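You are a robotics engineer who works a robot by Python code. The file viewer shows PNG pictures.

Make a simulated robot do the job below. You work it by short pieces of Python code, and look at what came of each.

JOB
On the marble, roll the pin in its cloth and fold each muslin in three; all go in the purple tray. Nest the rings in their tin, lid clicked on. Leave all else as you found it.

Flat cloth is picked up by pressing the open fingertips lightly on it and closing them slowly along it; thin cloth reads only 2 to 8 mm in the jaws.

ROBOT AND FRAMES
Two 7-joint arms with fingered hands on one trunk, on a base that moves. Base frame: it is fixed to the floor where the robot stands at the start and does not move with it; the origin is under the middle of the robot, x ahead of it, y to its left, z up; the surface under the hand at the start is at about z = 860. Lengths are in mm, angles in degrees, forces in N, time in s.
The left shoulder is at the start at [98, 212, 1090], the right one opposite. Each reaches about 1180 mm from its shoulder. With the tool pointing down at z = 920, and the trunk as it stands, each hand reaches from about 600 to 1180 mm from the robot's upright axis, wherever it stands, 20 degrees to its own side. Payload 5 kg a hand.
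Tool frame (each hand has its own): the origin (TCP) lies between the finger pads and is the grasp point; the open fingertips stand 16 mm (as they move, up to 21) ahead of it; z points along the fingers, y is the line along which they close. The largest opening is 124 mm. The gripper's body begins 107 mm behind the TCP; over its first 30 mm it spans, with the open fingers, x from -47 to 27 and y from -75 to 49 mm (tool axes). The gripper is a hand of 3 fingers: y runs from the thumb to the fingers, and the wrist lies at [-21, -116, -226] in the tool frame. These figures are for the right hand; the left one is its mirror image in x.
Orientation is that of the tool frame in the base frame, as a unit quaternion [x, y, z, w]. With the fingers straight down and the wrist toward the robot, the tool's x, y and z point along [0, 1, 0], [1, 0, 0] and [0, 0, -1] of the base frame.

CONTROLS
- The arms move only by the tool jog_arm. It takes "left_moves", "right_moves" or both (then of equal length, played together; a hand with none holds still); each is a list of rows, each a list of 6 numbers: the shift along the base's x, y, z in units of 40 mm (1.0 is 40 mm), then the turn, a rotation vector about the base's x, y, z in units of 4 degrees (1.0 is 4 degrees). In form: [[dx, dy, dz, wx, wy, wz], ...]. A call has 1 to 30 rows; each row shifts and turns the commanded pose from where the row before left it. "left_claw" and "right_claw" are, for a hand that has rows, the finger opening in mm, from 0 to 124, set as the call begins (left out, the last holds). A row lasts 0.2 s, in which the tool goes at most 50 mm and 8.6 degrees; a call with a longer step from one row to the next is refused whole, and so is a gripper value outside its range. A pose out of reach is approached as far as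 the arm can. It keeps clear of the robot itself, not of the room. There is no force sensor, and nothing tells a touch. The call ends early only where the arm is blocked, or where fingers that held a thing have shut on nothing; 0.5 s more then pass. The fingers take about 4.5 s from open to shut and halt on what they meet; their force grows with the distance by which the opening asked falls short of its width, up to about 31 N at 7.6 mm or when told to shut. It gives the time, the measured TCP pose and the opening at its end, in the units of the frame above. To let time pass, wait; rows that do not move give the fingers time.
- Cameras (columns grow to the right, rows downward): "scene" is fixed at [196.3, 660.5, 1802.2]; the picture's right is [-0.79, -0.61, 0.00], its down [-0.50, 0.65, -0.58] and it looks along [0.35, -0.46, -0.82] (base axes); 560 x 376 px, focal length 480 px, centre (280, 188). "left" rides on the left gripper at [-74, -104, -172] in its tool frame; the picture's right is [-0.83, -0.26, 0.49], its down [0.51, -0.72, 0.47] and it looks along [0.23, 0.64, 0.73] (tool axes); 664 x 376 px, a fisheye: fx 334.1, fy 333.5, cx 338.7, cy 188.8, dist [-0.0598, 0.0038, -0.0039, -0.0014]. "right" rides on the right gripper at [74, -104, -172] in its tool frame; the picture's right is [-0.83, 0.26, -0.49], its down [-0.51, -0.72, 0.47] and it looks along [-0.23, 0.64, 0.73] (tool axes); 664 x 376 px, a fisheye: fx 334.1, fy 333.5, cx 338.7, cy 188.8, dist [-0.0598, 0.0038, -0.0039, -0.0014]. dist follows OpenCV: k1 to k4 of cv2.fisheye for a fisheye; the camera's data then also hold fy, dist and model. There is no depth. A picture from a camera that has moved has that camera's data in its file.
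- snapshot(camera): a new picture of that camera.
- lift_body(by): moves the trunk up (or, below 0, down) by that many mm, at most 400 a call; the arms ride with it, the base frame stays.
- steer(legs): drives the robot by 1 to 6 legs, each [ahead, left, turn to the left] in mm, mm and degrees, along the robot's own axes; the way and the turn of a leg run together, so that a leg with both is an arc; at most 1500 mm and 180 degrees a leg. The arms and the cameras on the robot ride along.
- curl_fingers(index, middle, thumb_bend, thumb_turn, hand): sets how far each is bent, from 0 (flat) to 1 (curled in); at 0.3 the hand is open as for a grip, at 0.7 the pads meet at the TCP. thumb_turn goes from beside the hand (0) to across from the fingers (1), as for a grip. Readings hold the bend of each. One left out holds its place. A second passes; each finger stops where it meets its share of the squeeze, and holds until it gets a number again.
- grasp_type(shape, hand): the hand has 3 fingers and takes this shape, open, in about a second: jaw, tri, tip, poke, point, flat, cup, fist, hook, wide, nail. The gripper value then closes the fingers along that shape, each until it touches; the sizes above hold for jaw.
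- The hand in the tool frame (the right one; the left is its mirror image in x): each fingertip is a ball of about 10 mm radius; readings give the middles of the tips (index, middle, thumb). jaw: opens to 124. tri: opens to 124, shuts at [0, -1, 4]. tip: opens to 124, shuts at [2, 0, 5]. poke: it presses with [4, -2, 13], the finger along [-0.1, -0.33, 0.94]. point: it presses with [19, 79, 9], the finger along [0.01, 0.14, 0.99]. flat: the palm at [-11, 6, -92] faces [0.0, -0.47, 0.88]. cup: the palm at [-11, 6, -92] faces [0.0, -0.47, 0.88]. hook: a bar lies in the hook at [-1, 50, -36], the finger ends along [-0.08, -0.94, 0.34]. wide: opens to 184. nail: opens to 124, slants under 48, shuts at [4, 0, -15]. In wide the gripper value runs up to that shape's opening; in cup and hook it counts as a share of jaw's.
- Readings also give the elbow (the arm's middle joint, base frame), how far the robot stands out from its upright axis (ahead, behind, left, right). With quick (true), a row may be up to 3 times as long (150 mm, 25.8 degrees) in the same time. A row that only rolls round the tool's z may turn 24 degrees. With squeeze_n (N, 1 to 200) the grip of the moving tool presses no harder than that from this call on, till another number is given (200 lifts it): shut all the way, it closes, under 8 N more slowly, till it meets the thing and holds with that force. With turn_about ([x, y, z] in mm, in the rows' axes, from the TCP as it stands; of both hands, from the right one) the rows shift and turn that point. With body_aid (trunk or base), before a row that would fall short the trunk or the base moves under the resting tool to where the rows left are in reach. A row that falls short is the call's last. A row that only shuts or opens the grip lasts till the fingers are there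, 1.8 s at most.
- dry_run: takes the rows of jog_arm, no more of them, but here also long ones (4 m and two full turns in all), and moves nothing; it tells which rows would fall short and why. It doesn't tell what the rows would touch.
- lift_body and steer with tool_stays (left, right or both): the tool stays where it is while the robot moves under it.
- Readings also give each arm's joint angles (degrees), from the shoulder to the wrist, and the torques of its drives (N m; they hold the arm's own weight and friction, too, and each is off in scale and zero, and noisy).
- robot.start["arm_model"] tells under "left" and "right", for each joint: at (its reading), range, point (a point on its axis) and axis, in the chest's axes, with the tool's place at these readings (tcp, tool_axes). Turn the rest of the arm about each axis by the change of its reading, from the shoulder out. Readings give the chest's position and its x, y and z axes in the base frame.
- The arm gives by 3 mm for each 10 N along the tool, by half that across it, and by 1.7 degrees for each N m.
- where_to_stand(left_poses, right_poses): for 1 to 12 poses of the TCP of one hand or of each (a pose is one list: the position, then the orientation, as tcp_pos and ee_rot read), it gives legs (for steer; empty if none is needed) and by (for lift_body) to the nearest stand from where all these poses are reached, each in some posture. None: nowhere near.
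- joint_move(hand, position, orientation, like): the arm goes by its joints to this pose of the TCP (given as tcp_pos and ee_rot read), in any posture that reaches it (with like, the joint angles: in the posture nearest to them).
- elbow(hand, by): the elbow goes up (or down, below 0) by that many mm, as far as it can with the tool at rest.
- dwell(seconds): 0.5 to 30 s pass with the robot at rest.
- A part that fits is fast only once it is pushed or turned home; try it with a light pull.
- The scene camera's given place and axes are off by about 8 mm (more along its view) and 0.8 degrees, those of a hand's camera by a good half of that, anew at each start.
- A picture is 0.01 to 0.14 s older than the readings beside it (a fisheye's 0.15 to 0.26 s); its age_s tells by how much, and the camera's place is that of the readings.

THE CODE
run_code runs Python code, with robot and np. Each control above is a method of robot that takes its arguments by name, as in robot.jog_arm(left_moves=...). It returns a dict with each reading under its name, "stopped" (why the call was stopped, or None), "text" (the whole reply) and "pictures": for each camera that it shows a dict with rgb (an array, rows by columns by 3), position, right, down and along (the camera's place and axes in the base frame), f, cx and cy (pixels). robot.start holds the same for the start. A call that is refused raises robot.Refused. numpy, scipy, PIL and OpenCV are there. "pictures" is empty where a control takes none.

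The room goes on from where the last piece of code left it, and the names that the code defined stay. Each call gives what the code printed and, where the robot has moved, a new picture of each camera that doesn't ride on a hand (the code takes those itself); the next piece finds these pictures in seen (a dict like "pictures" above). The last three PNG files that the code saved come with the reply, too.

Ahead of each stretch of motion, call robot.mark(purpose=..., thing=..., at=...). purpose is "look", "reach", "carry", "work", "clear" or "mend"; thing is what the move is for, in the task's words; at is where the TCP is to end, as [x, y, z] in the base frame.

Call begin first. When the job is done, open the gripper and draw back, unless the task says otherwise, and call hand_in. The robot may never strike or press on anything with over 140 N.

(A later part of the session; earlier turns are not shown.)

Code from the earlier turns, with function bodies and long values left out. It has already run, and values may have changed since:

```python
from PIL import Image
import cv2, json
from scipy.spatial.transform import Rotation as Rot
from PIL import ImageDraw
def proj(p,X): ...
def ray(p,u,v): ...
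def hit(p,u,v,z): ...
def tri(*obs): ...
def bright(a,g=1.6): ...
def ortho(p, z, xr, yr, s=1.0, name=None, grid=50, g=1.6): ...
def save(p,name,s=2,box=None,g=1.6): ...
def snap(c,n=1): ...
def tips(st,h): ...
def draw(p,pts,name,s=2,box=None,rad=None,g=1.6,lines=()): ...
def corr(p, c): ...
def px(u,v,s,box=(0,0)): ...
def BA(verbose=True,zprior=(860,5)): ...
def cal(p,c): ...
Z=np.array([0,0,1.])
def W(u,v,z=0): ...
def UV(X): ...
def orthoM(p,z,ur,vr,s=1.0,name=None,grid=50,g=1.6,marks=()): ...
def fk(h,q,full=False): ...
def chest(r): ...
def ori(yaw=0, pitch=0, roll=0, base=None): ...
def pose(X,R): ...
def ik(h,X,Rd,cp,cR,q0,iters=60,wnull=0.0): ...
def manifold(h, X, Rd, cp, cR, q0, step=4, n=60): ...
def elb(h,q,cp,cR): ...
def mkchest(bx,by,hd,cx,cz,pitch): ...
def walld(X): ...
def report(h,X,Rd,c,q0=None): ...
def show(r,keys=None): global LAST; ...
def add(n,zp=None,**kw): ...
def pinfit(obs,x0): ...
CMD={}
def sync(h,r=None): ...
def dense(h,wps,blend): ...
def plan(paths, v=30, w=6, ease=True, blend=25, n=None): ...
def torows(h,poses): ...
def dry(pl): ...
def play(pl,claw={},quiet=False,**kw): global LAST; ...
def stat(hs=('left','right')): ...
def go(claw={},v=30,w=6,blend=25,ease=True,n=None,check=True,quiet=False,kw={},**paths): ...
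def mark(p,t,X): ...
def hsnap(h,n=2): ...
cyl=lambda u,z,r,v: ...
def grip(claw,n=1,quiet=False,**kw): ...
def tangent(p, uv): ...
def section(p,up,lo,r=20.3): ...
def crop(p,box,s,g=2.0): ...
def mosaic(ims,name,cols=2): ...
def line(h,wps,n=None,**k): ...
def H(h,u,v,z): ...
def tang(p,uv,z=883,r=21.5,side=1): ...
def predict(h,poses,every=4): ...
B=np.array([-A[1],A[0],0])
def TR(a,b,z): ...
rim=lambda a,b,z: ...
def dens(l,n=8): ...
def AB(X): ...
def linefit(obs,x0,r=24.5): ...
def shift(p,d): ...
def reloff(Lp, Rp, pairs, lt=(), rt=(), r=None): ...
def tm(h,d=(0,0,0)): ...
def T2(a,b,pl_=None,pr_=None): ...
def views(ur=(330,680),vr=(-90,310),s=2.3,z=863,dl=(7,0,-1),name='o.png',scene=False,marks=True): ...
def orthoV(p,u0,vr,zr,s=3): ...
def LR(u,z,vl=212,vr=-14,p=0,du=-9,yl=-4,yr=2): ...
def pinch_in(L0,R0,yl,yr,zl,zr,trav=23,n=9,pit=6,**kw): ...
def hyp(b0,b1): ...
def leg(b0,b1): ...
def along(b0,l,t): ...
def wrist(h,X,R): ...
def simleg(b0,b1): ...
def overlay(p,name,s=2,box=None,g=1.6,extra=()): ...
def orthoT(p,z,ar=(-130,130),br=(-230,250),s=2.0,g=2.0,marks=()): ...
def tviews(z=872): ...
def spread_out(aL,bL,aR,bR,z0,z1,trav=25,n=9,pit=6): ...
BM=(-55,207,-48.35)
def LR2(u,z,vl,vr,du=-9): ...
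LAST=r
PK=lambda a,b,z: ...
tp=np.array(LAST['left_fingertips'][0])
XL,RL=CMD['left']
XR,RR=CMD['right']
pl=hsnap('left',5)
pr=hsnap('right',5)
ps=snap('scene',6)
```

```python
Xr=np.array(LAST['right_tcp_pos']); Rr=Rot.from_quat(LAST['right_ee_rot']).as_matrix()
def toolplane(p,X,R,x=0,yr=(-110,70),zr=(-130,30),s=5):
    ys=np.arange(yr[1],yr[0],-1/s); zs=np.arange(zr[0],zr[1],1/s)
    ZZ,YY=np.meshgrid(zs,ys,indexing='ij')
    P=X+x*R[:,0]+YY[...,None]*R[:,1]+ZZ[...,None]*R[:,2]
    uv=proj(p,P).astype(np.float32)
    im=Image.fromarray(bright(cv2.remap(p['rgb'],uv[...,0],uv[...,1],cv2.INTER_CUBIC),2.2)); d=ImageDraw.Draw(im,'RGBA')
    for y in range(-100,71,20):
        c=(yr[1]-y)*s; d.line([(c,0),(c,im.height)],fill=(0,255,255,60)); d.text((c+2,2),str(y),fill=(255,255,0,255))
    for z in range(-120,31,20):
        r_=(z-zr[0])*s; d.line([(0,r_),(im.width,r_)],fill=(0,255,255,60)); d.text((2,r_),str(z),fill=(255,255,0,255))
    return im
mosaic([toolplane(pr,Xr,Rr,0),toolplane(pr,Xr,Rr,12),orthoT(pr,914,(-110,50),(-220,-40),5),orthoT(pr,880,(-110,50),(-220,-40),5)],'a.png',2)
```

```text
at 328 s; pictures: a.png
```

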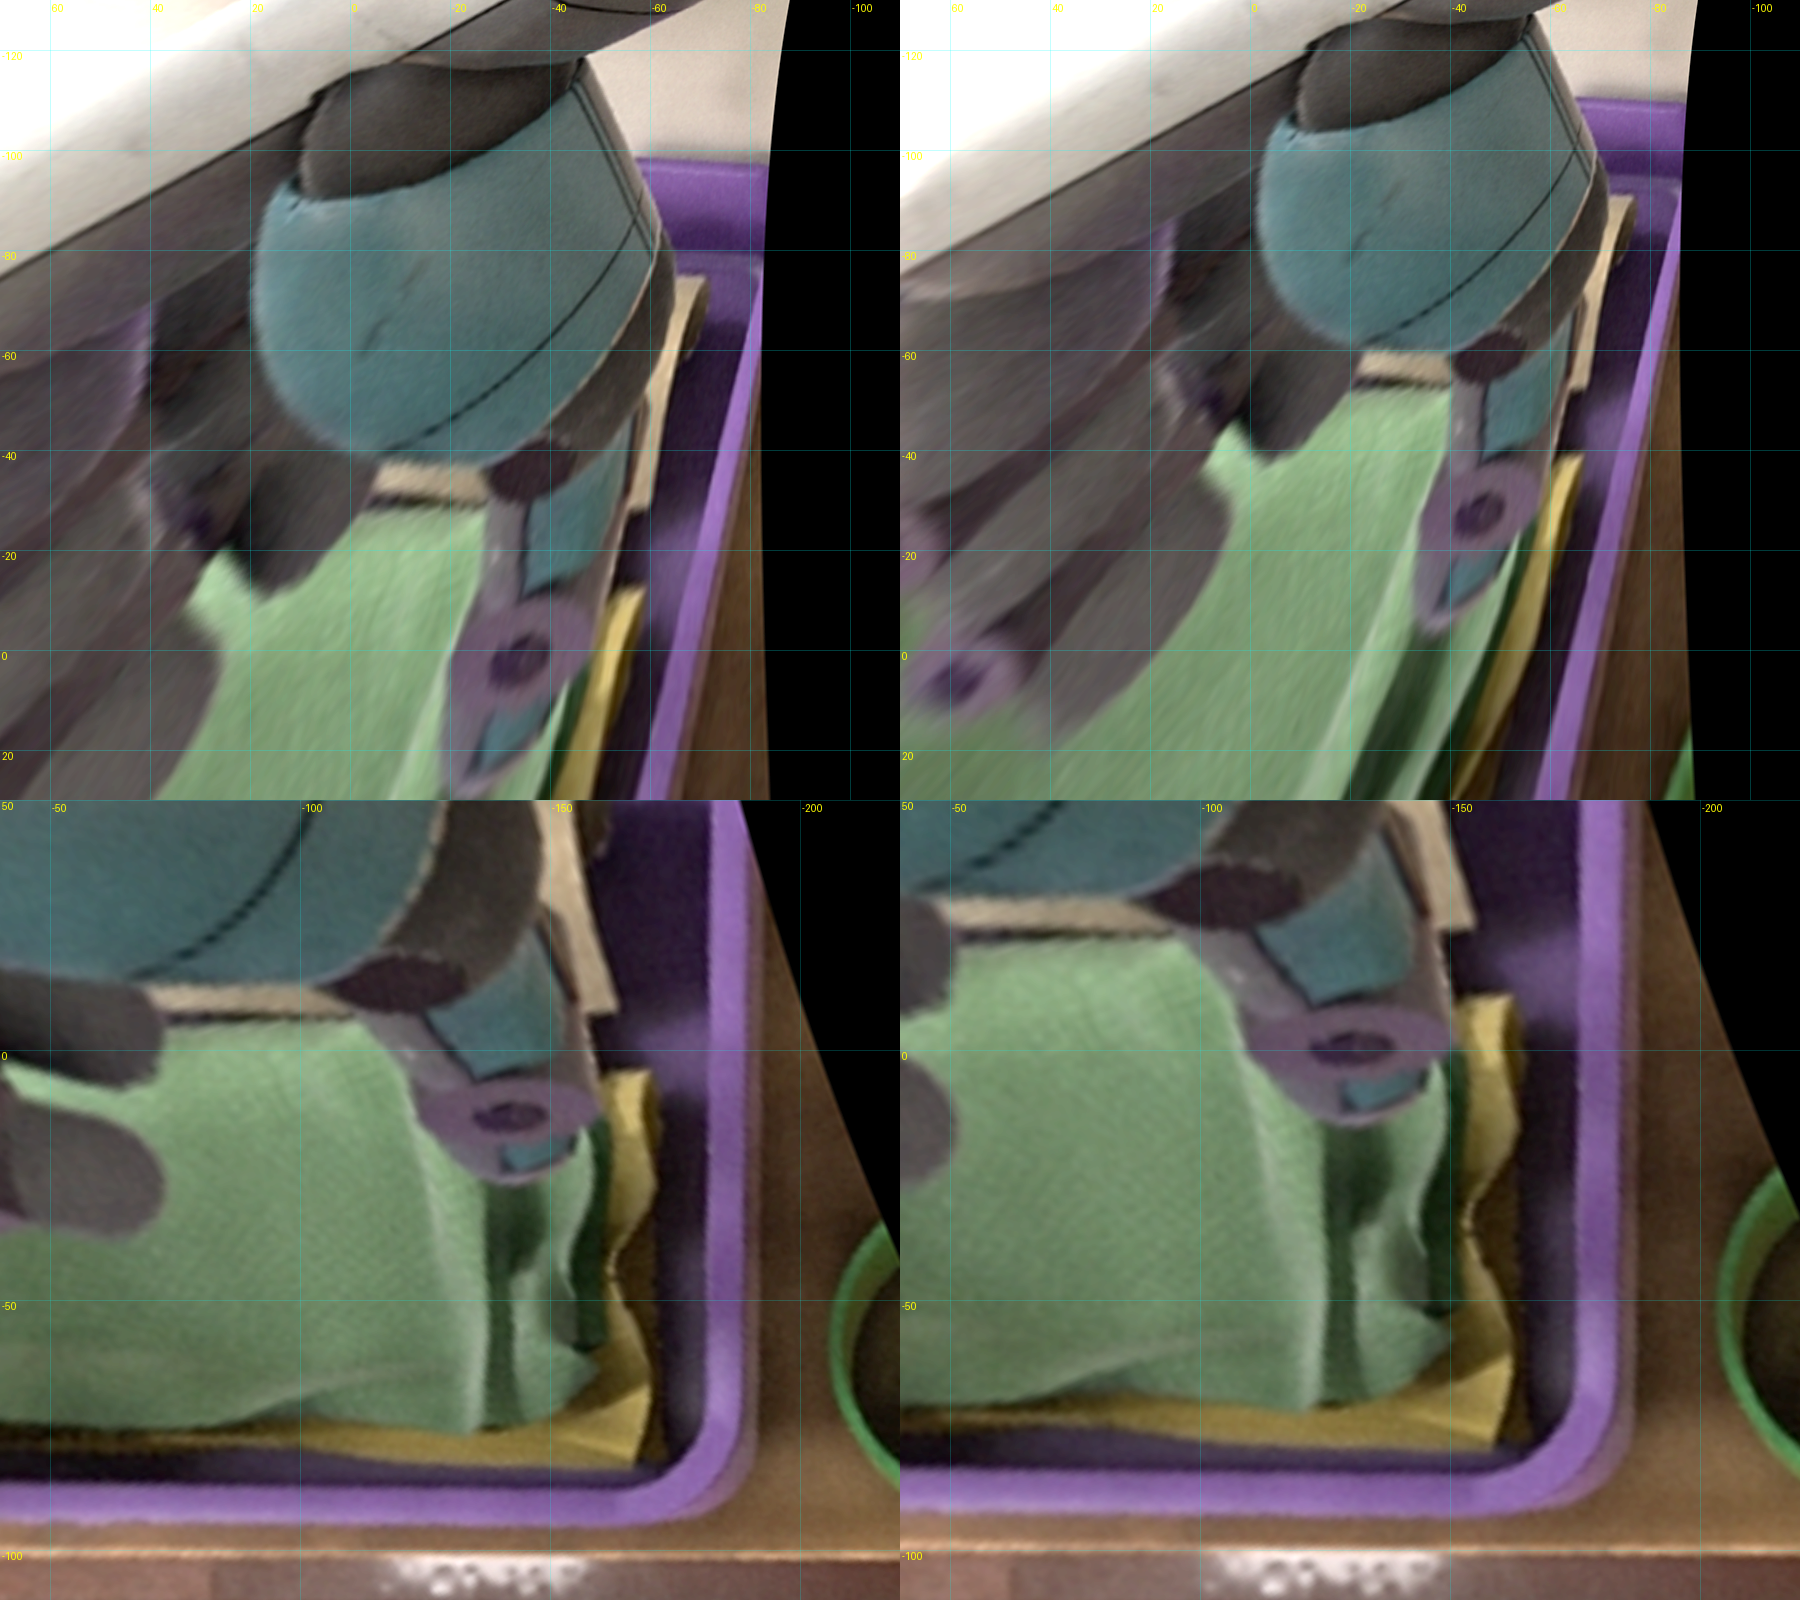

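```python
Rth=ori(135,7); th=np.array([0,-60,2.5])
TH=lambda a,b,z:(TR(a,b,z)-Rth@th,Rth)
Rpk2=ori(-45,0,0); PK2=lambda a,b,z:(TR(a,b,z)-Rpk2@tp,Rpk2)
print(tp, AB(TH(-26,-139,881)[0]))
mark('mend','green muslin',TH(-26,-162,881)[0])
go(left=[PK2(-45,82,915),PK2(-45,82,893)],right=[TH(-26,-140,925),TH(-26,-140,900)],claw={'right':100},v=[11,8],w=3)
print([AB(t).round(1) for t in tips(LAST,'right')],[AB(t).round(1) for t in tips(LAST,'left')])
pl=hsnap('left');pr=hsnap('right');ps=snap('scene',3)
mosaic([crop(pr,(200,120,440,376),3.6,2),crop(ps,(30,270,170,376),6.5,2.2)],'a.png',2)
tviews(880)
```

```text
[-3.9  0.8  4.5] [-26.  -79.8 890.8]
t330.5 left uvz [-215.6 1048.4  898.3] err [0.4 0.  0.8] [-0.1 -0.1  0. ] w 0.0 tips [[-5.5, 1.0, 4.7], [13.1, -4.3, -56.3], [-8.2, -3.7, -50.1]] 
    q [ 70.  67. -74. 102. 109. -59. -68.] tq [26.69, 17.93, 13.95, 3.25, 0.82, 0.56, 0.15] elb [-700. 1040. 1229.] wall 490
t330.5 right uvz [-90.7 943.5 910.8] err [-1.1  0.1  1. ] [ 0.1 -0.1  0.1] w 100.0 tips [[7.5, 59.6, 5.0], [-16.6, 58.7, 4.8], [-0.7, -61.1, 3.6]] 
    q [ 103.   25. -115.  100.  107.  -23.  -32.] tq [36.45, 1.39, 19.09, 2.34, 0.16, 1.22, 0.02] elb [ 204.  501. 1314.] wall 232
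[array([-34.3, -20.1, 913.1]), array([-10.2, -21. , 913.2]), array([ -25.8, -140.1,  899.8])] [array([-46.3,  81.5, 893.6]), array([-27.7,  87. , 954.6]), array([-49. ,  86.4, 948.4])]
at 330 s; pictures: scene, a.png, o.png
```

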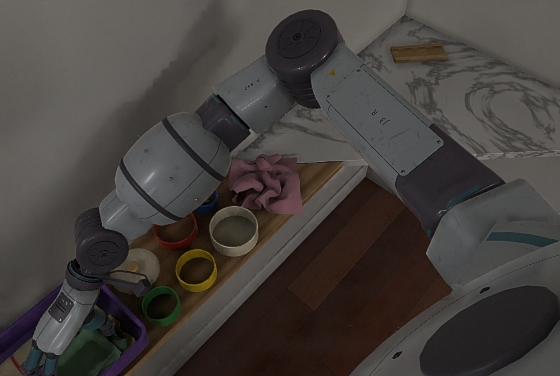

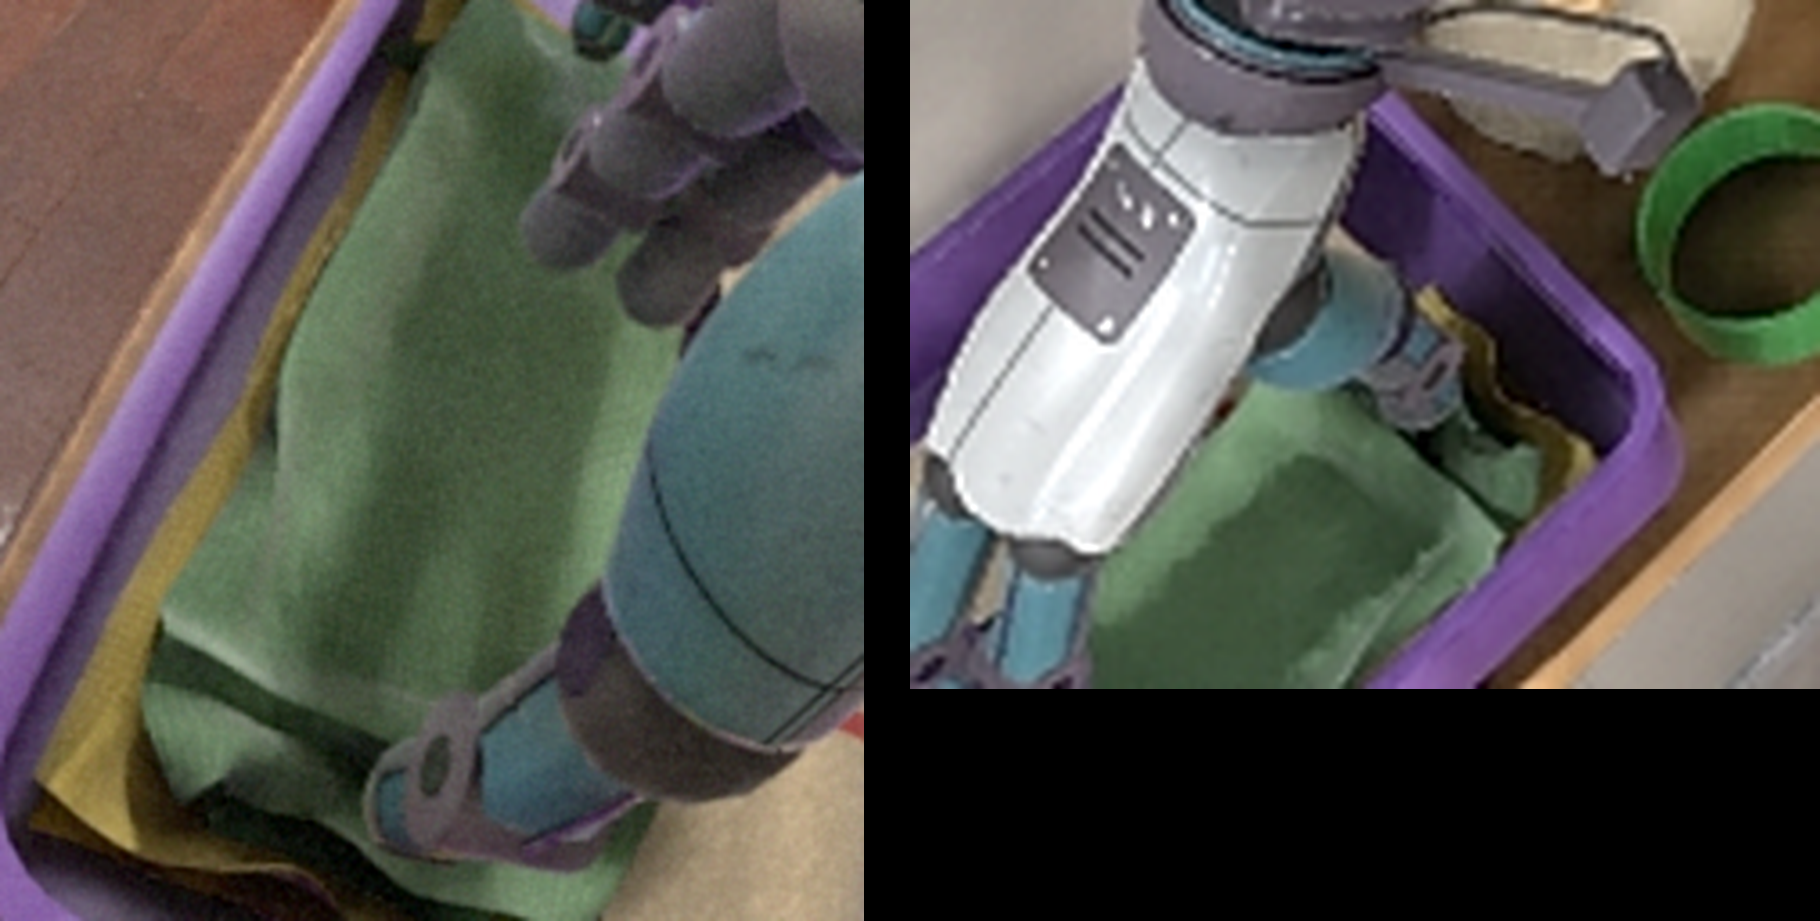

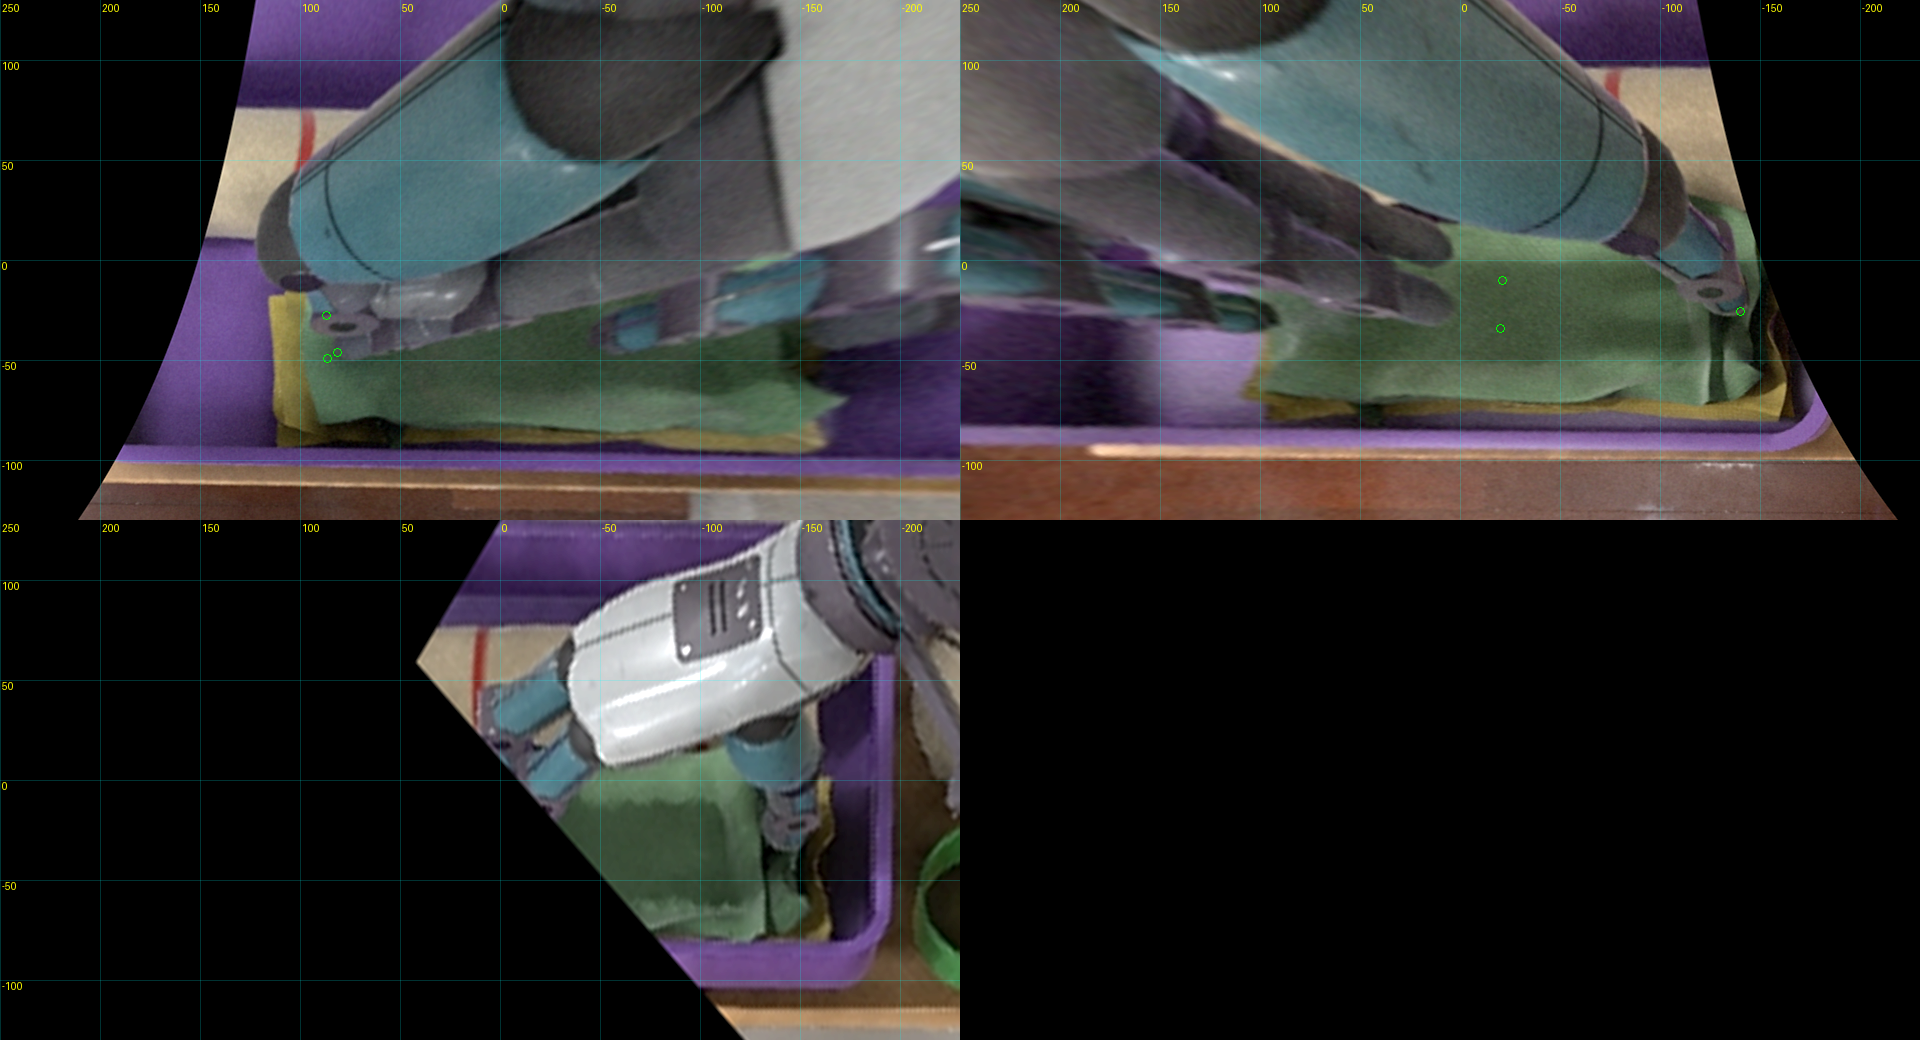

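```python
go(left=[PK2(-45,82,879.5)],right=[TH(-24,-138,882)],v=7,w=3)
print([AB(t).round(1) for t in tips(LAST,'right')],[AB(t).round(1) for t in tips(LAST,'left')])
go(right=[TH(-24,-162,882)],v=6,w=3)
pl=hsnap('left');pr=hsnap('right');ps=snap('scene',3)
mosaic([crop(pr,(200,120,440,376),3.6,2),crop(ps,(30,270,170,376),6.5,2.2)],'a.png',2)
tviews(880)
```

```text
t331.5 left uvz [-215.5 1047.9  884.3] err [ 0.5 -0.4  0.3] [-0.1 -0.1  0. ] w 0.0 tips [[-5.5, 1.0, 4.7], [13.1, -4.3, -56.3], [-8.2, -3.7, -50.1]] 
    q [ 69.  66. -74. 101. 108. -58. -69.] tq [27.04, 16.64, 14.37, 2.9, 0.86, 0.54, 0.03] elb [-698. 1039. 1223.] wall 489
t331.5 right uvz [-90.3 945.7 892.4] err [-0.7 -0.5  0.6] [ 0.  -0.2  0.2] w 100.0 tips [[7.5, 59.6, 5.0], [-16.6, 58.7, 4.8], [-0.7, -61.1, 3.6]] 
    q [ 101.   24. -115.   98.  107.  -23.  -33.] tq [36.26, 0.38, 19.29, 2.47, 0.13, 1.22, 0.0] elb [ 201.  504. 1299.] wall 232
[array([-32.6, -18.8, 894.6]), array([ -8.5, -19.7, 894.7]), array([ -23.9, -138.8,  881.5])] [array([-46.6,  81.1, 879.6]), array([-28. ,  86.6, 940.6]), array([-49.3,  85.9, 934.4])]
t333.0 right uvz [-72.6 928.3 892.1] err [ 0.  -0.9  0.3] [-0.1 -0.1  0.1] w 100.0 tips [[7.5, 59.6, 5.0], [-16.6, 58.7, 4.8], [-0.7, -61.1, 3.6]] 
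    q [ 100.   27. -115.   99.  108.  -24.  -36.] tq [36.61, 1.28, 18.8, 2.78, 0.34, 1.06, -0.02] elb [ 210.  483. 1298.] wall 241
at 333 s; pictures: scene, a.png, o.png
```

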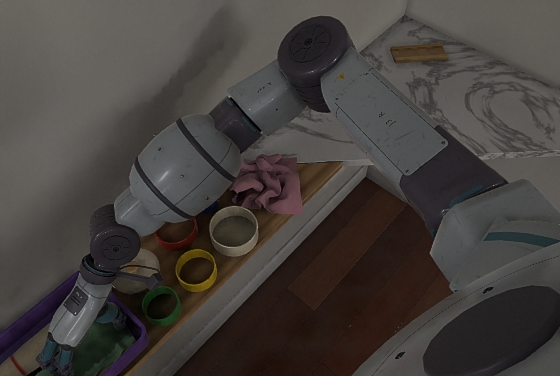

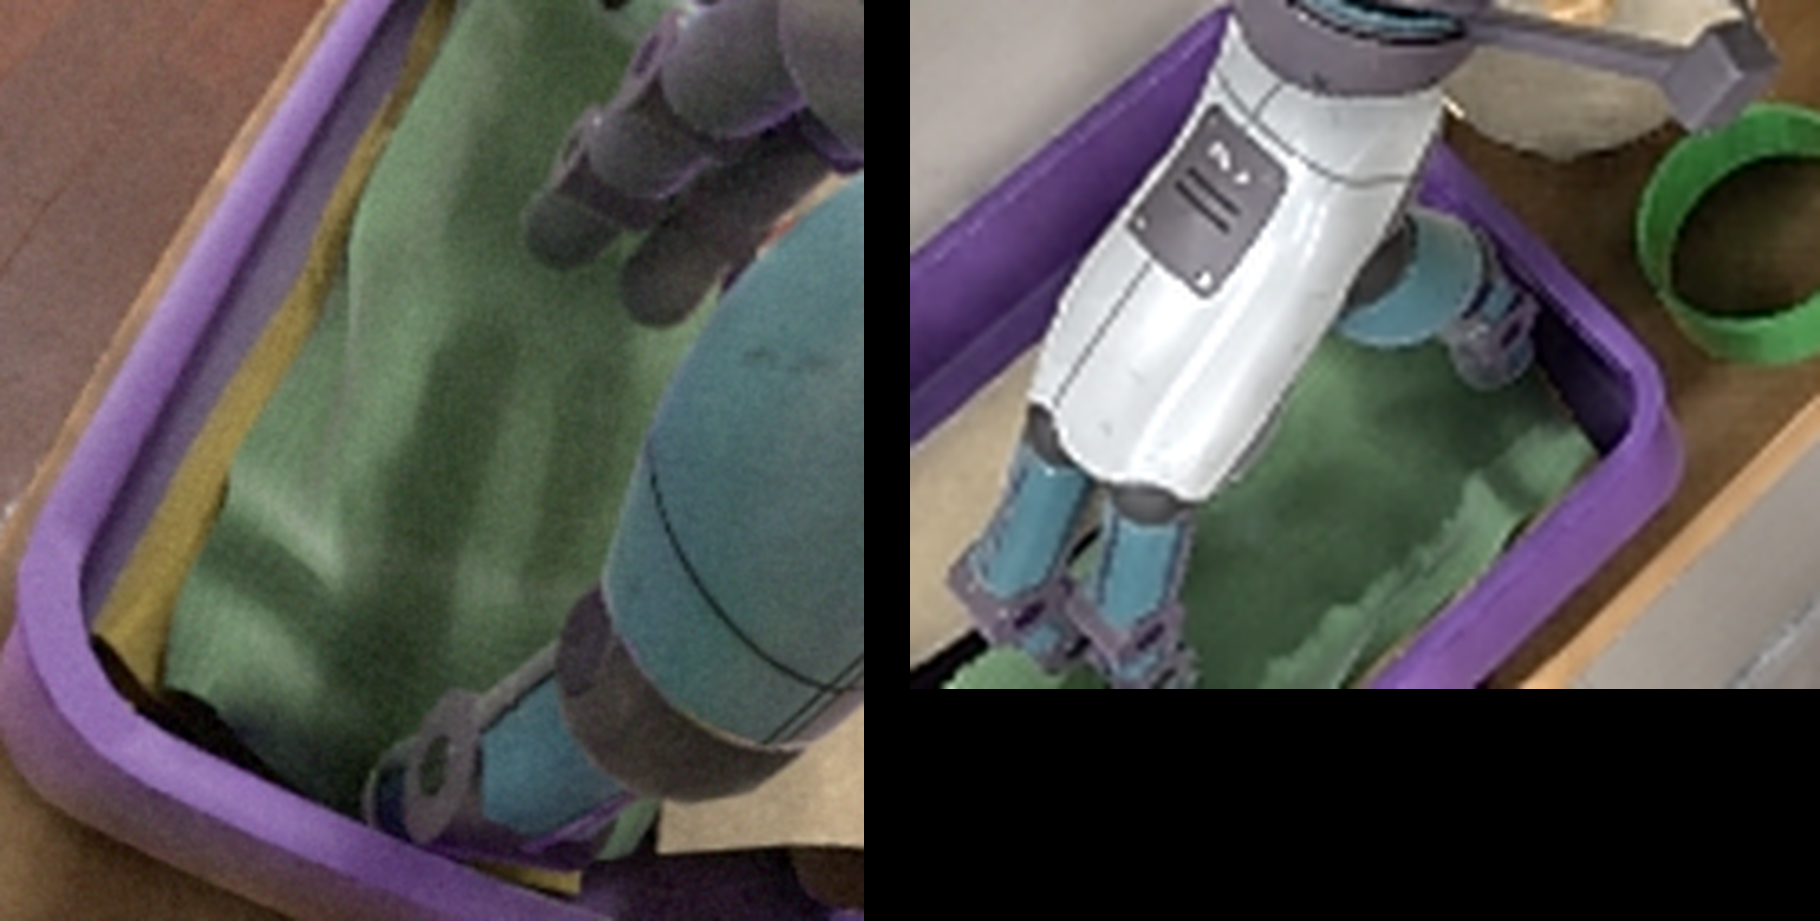

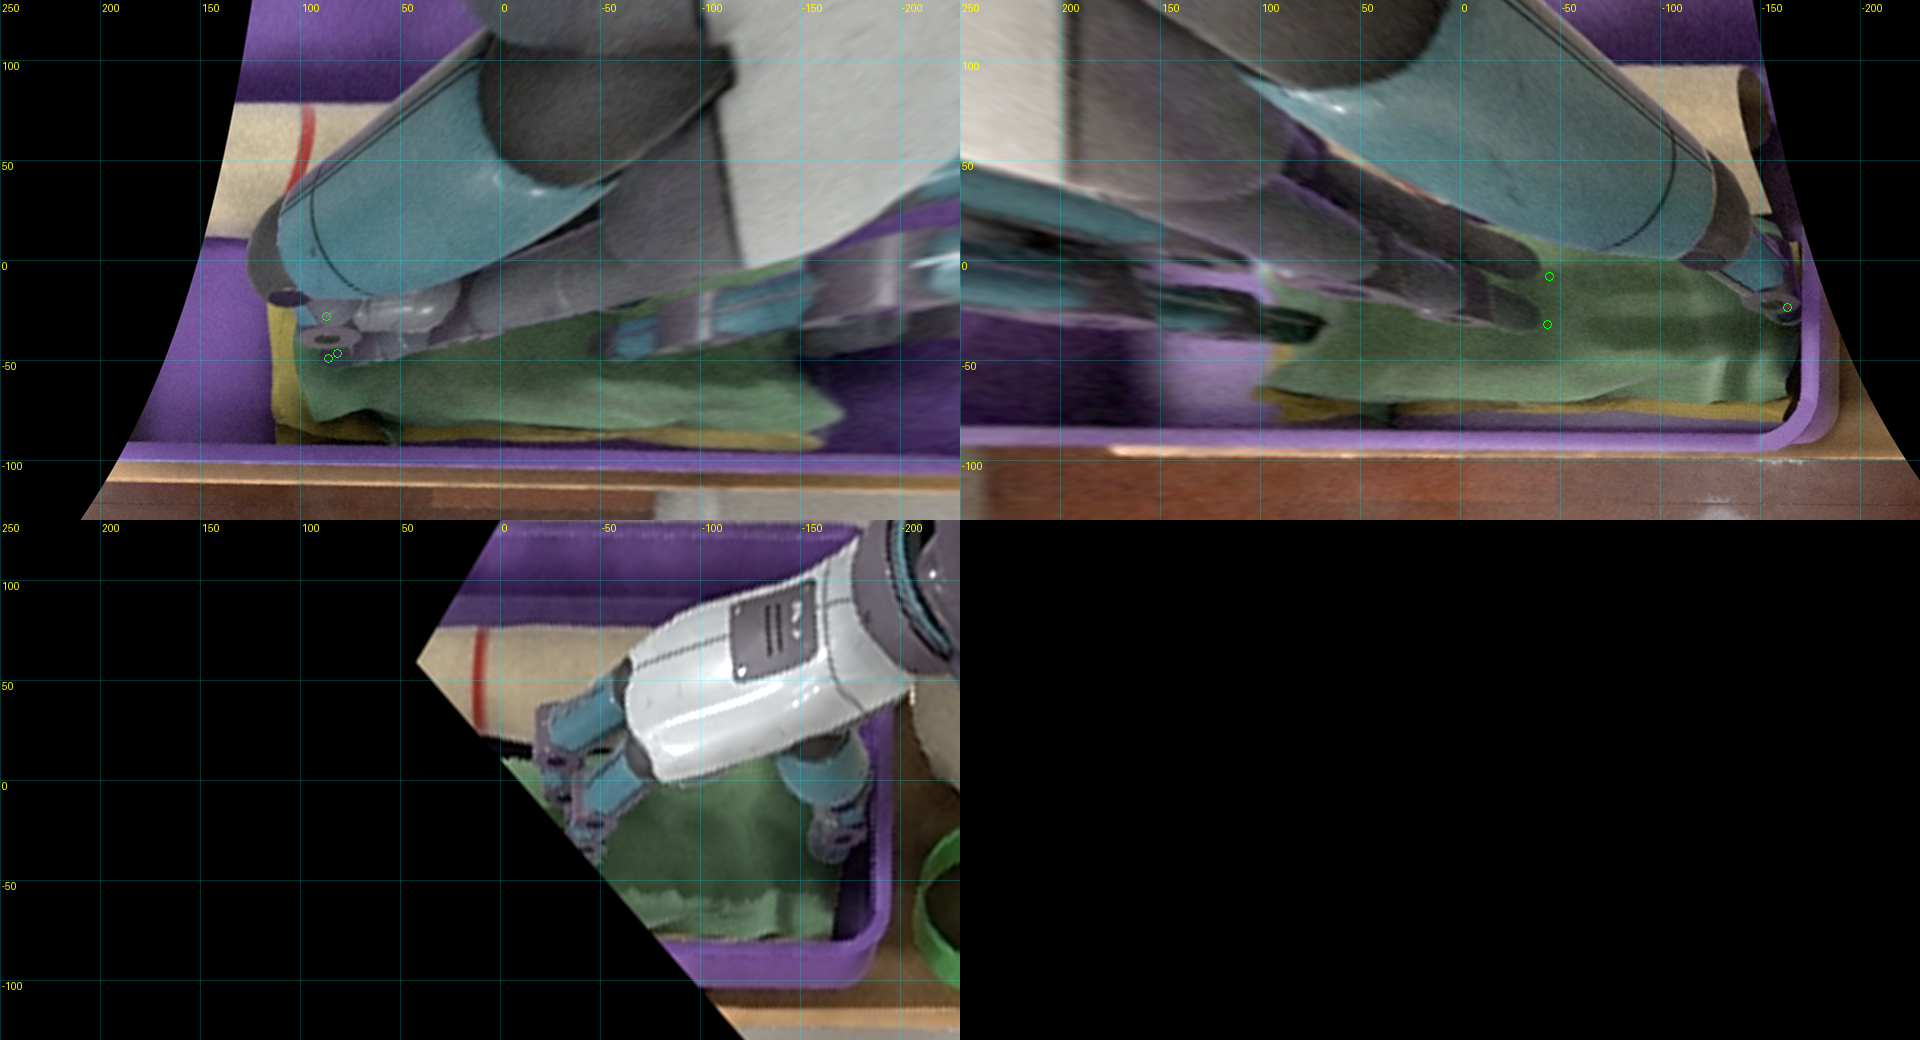

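```python
mark('clear','green muslin',TR(-60,-150,985))
XL,RL=CMD['left']; XR,RR=CMD['right']
go(left=[(XL+20*Z,RL),(TR(-55,70,985),ori(-35))],right=[(XR+20*Z+3*B,RR),(TR(-50,-135,985),ori(128))],claw={'right':44},v=[10,25],w=5)
pl=hsnap('left',3);pr=hsnap('right',3);ps=snap('scene',3)
mosaic([crop(pl,(100,0,500,376),2.4,1.8),crop(pr,(180,0,580,376),2.4,1.8)],'a.png',2)
tviews(878)
```

```text
t334.9 left uvz [-216.8 1028.8  985.8] err [-0.  -0.6  0.8] [ 0.3 -0.1  0.1] w 0.0 tips [[-5.5, 1.0, 4.7], [13.1, -4.3, -56.3], [-8.2, -3.7, -50.1]] 
    q [ 76.  72. -73. 112. 106. -57. -50.] tq [25.5, 14.85, 14.63, 1.59, 0.79, 0.69, 0.25] elb [-732. 1035. 1268.] wall 516
t334.9 right uvz [-68.7 887.3 985.3] err [-0.5 -0.8  0.3] [-0.  -0.   0.1] w 42.6 tips [[7.5, 30.8, 5.5], [-16.2, 30.9, 4.8], [0.5, -32.8, 4.8]] 
    q [ 119.   27. -125.  111.   98.  -23.   -8.] tq [35.14, 0.54, 18.3, -0.2, -0.02, 1.25, -0.09] elb [ 206.  475. 1433.] wall 249
at 335 s; pictures: scene, a.png, o.png
```

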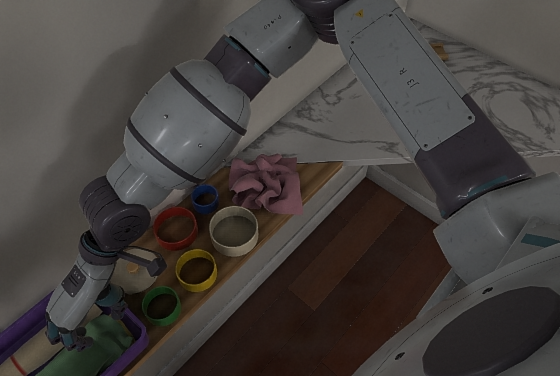

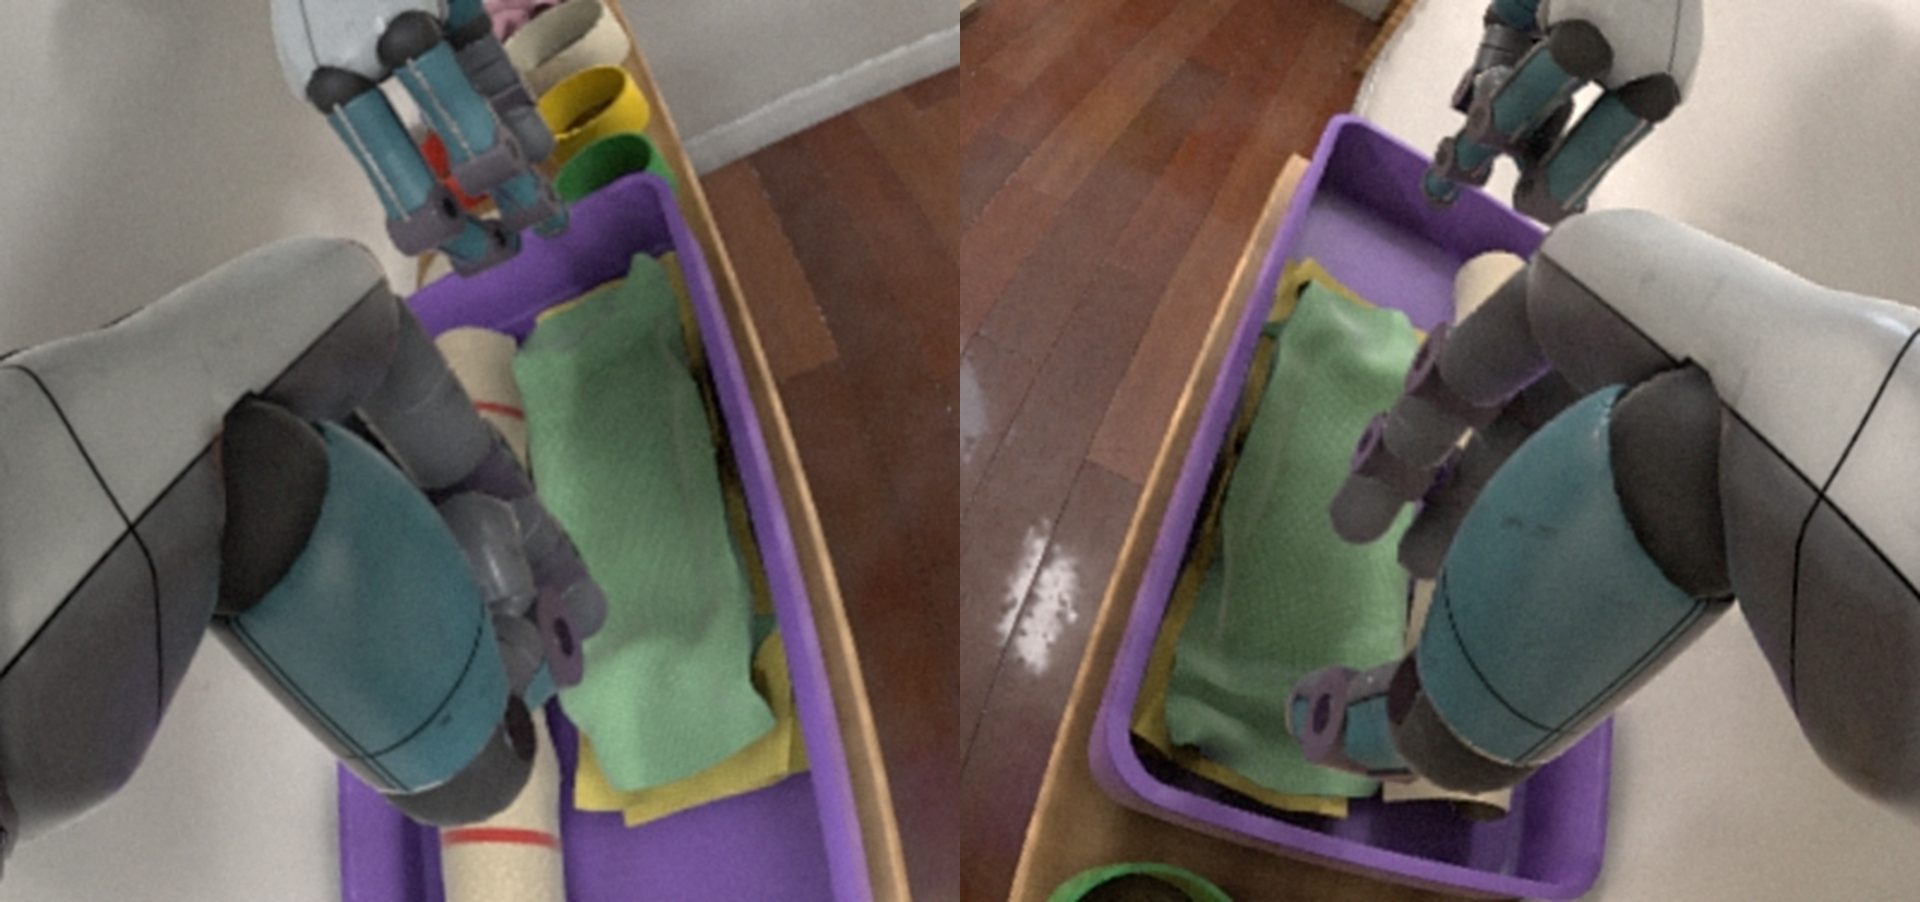

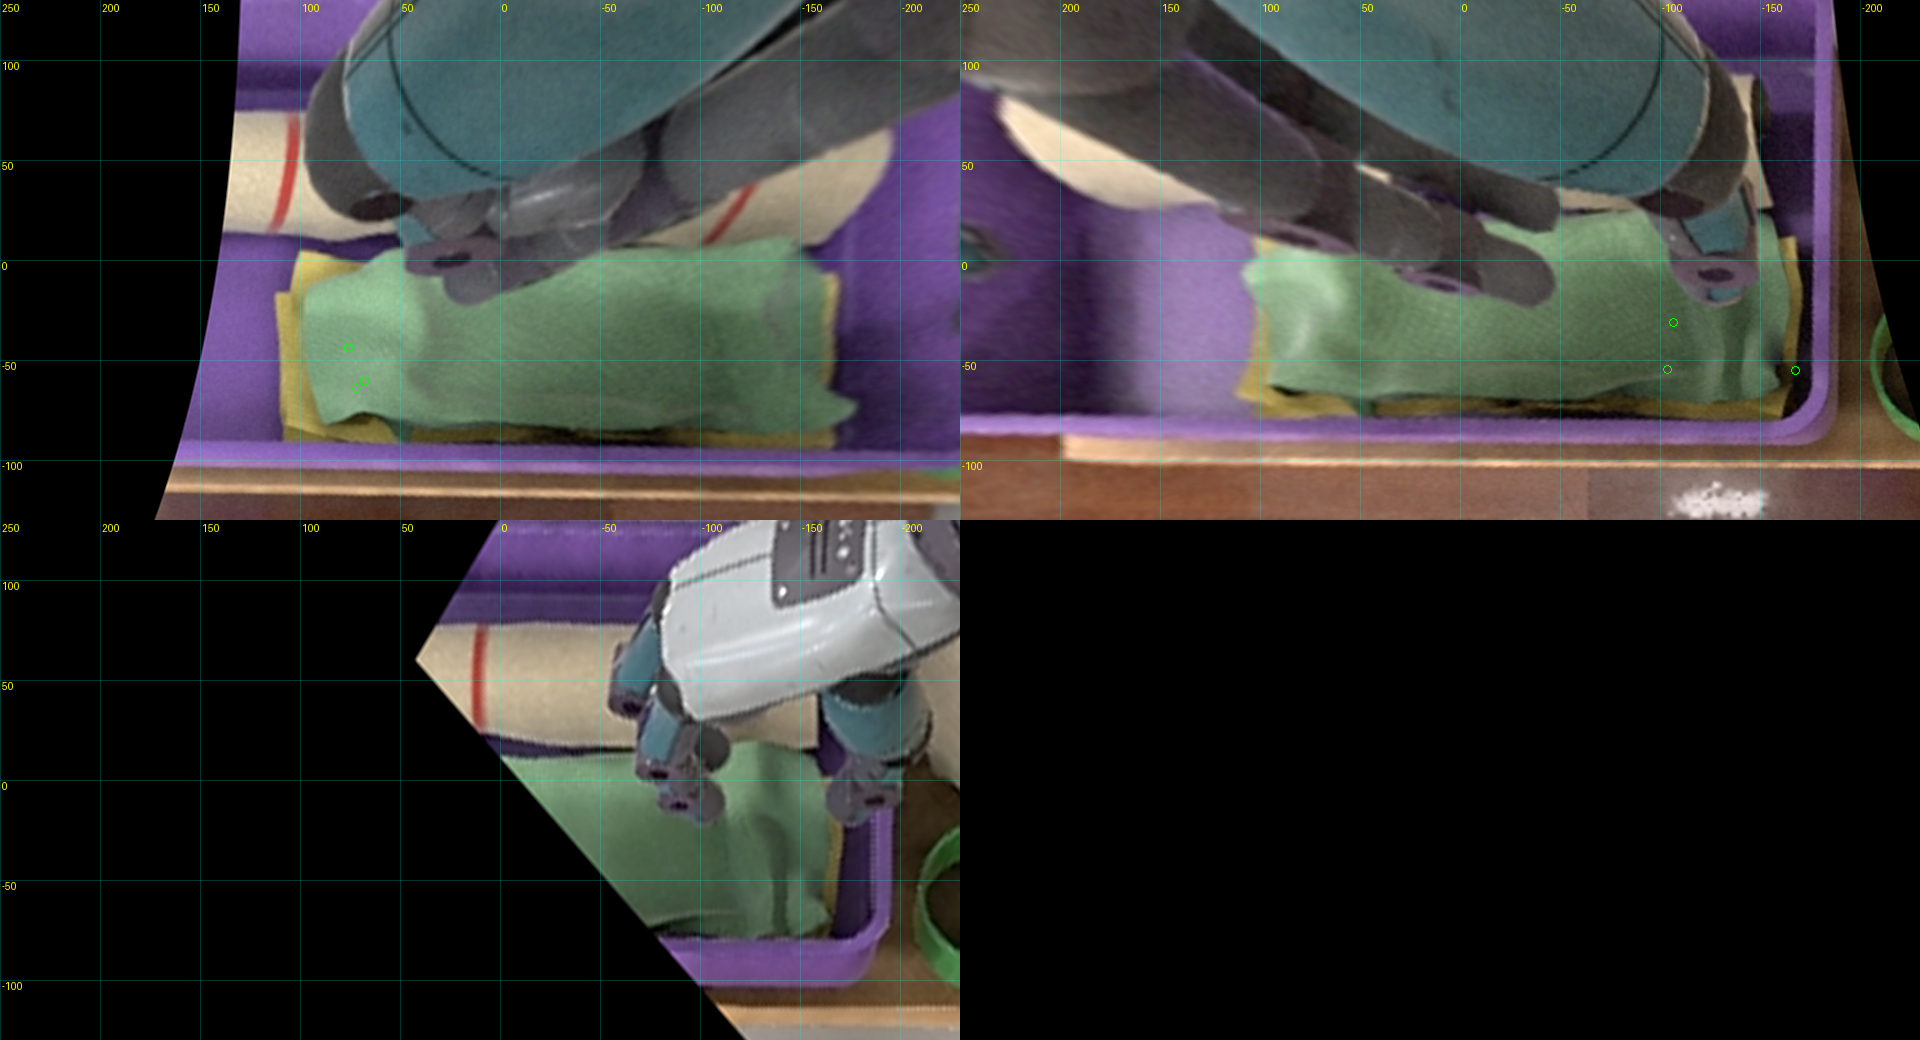

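```python
b0=tuple(LAST['robot x, y, heading']); print(b0)
ps=snap('scene',8)
mosaic([orthoM(cal(ps,'scene'),863,(160,480),(400,760),3),crop(ps,(215,140,320,230),10,2.0)],'a.png',2)
f,Rz,c=hyp(BM,b0)   # marble-stand pose -> same pose relative to the present base
def tohere(X,R): return f(X),Rz@R
for h,X,R in [('left',W(235,515,876),ori(30)),('left',W(235,515,876),ori(58)),('right',W(365,505,880),ori(75,10)),('right',W(430,370,880),ori(60))]:
    X2,R2=tohere(X,R); print(h,X2.round())
    P=plan({h:[(X2+100*Z,R2),(X2,R2)]},40,8)
    print(dry(P)); predict(h,P[h],50)
```

```text
(50.6, 592.6, -3.2)
left [500. 987. 876.]
every row is in reach
left fingertips at the last pose, as now bent (base frame): [[503.0, 983.0, 873.0], [490.0, 997.0, 934.0], [500.0, 978.0, 927.0]]
0 tcp [621. 851. 985.] e 0.0 q [ 75.  74. -73. 113. 104. -55. -47.] elb [ 276. 1240. 1273.] wall 527
17 tcp [500. 987. 876.] e 0.0 q [ 62.  88. -89. 137.  16. -68. 104.] elb [ 165. 1274. 1312.] wall 640
left [500. 987. 876.]
every row is in reach
left fingertips at the last pose, as now bent (base frame): [[504.0, 984.0, 873.0], [486.0, 990.0, 934.0], [504.0, 978.0, 927.0]]
0 tcp [622. 850. 985.] e 0.0 q [ 75.  73. -73. 113. 104. -55. -46.] elb [ 277. 1240. 1272.] wall 527
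20 tcp [500. 987. 876.] e 0.0 q [ 61.  80. -84. 136.  25. -90. 125.] elb [ 212. 1260. 1269.] wall 593
right [629. 969. 880.]
right hand would fall short: row 9, 10, 11, 12 (row 9: the arm would meet the other arm; short by 8.0 mm and 0.0 degrees; the last pose is in reach with the trunk moved by -50.0 mm; with body_aid the robot looks for a place from which the rows are in reach)
right fingertips at the last pose, as now bent (base frame): [[631.0, 1002.0, 881.0], [654.0, 995.0, 881.0], [619.0, 939.0, 871.0]]
0 tcp [619. 661. 985.] e 0.0 q [ 119.   25. -125.  110.   96.  -21.   -4.] elb [ 500.  179. 1437.] wall 242
11 tcp [629. 969. 880.] e 0.0 q [  98.   -5. -116.   83.   54.  -21.   42.] elb [ 546.  424. 1279.] wall 210
right [686. 831. 880.]
every row is in reach
right fingertips at the last pose, as now bent (base frame): [[696.0, 862.0, 876.0], [716.0, 849.0, 876.0], [668.0, 804.0, 877.0]]
0 tcp [625. 659. 985.] e 0.0 q [ 120.   24. -126.  110.   95.  -21.   -1.] elb [ 501.  183. 1443.] wall 241
8 tcp [686. 831. 880.] e 0.0 q [ 108.    2. -124.   89.   59.  -26.   53.] elb [ 553.  364. 1351.] wall 200
at 335 s; pictures: scene
```

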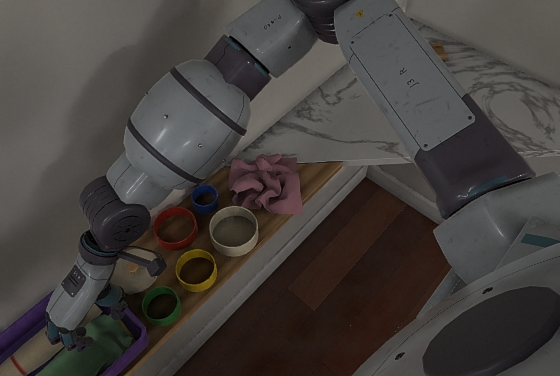

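```python
mosaic([orthoM(cal(ps,'scene'),863,(160,460),(420,740),2.9),crop(ps,(215,140,320,230),9,2.0)],'a.png',2)
print(robot.start['arm_model']['left'].keys() if isinstance(robot.start['arm_model']['left'],dict) else robot.start['arm_model']['left'])
print(robot.start['arm_model'])
```

```text
dict_keys(['at', 'range', 'point', 'axis', 'slides', 'tcp', 'tool_axes'])
{'left': {'at': [27.77, 68.96, 47.71, 133.96, 79.62, -100.62, 27.35], 'range': [[-66.0, 170.0], [-23.0, 147.0], [-147.0, 147.0], [2.0, 144.0], [-164.0, 164.0], [-115.0, 115.0], [-172.0, 172.0]], 'point': [[20.0, 127.9, 0.0], [20.0, 211.7, 0.0], [44.0, 345.7, -45.6], [109.9, 667.8, -118.8], [132.4, 634.0, 21.2], [156.7, 496.8, 287.3], [209.3, 497.0, 271.1]], 'axis': [[0.0, -1.0, 0.0], [0.8848, 0.0, 0.4659], [-0.1673, -0.9333, 0.3177], [0.9471, -0.2416, -0.2111], [-0.0809, 0.4567, -0.8859], [-0.1347, -0.8857, -0.4443], [-0.9557, -0.0023, 0.2942]], 'slides': [False, False, False, False, False, False, False], 'tcp': [382.8, 476.3, 172.3], 'tool_axes': [[-0.0006, 1.0, 0.0059], [0.8102, -0.003, 0.5862], [0.5862, 0.0051, -0.8101]]}, 'right': {'at': [115.63, 41.98, -49.75, 133.96, 66.96, -115.2, 74.73], 'range': [[-66.0, 170.0], [-23.0, 147.0], [-147.0, 147.0], [2.0, 144.0], [-164.0, 164.0], [-115.0, 115.0], [-172.0, 172.0]], 'point': [[20.0, -128.0, 0.0], [20.0, -211.7, 0.0], [116.2, -307.7, 46.1], [347.1, -511.4, 182.7], [321.6, -391.2, 261.2], [220.9, -129.1, 367.9], [273.6, -129.3, 352.0]], 'axis': [[0.0, -1.0, 0.0], [0.4326, 0.0, -0.9016], [0.6702, -0.6689, 0.3216], [-0.7199, -0.4803, 0.5011], [-0.3351, 0.8727, 0.3551], [0.2777, -0.2687, 0.9223], [0.9573, -0.0027, -0.289]], 'slides': [False, False, False, False, False, False, False], 'tcp': [447.7, -108.2, 254.4], 'tool_axes': [[0.0042, 1.0, 0.0045], [0.8069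, -0.0061, 0.5906], [0.5906, 0.0012, -0.807]]}}
at 335 s; pictures: a.png
```

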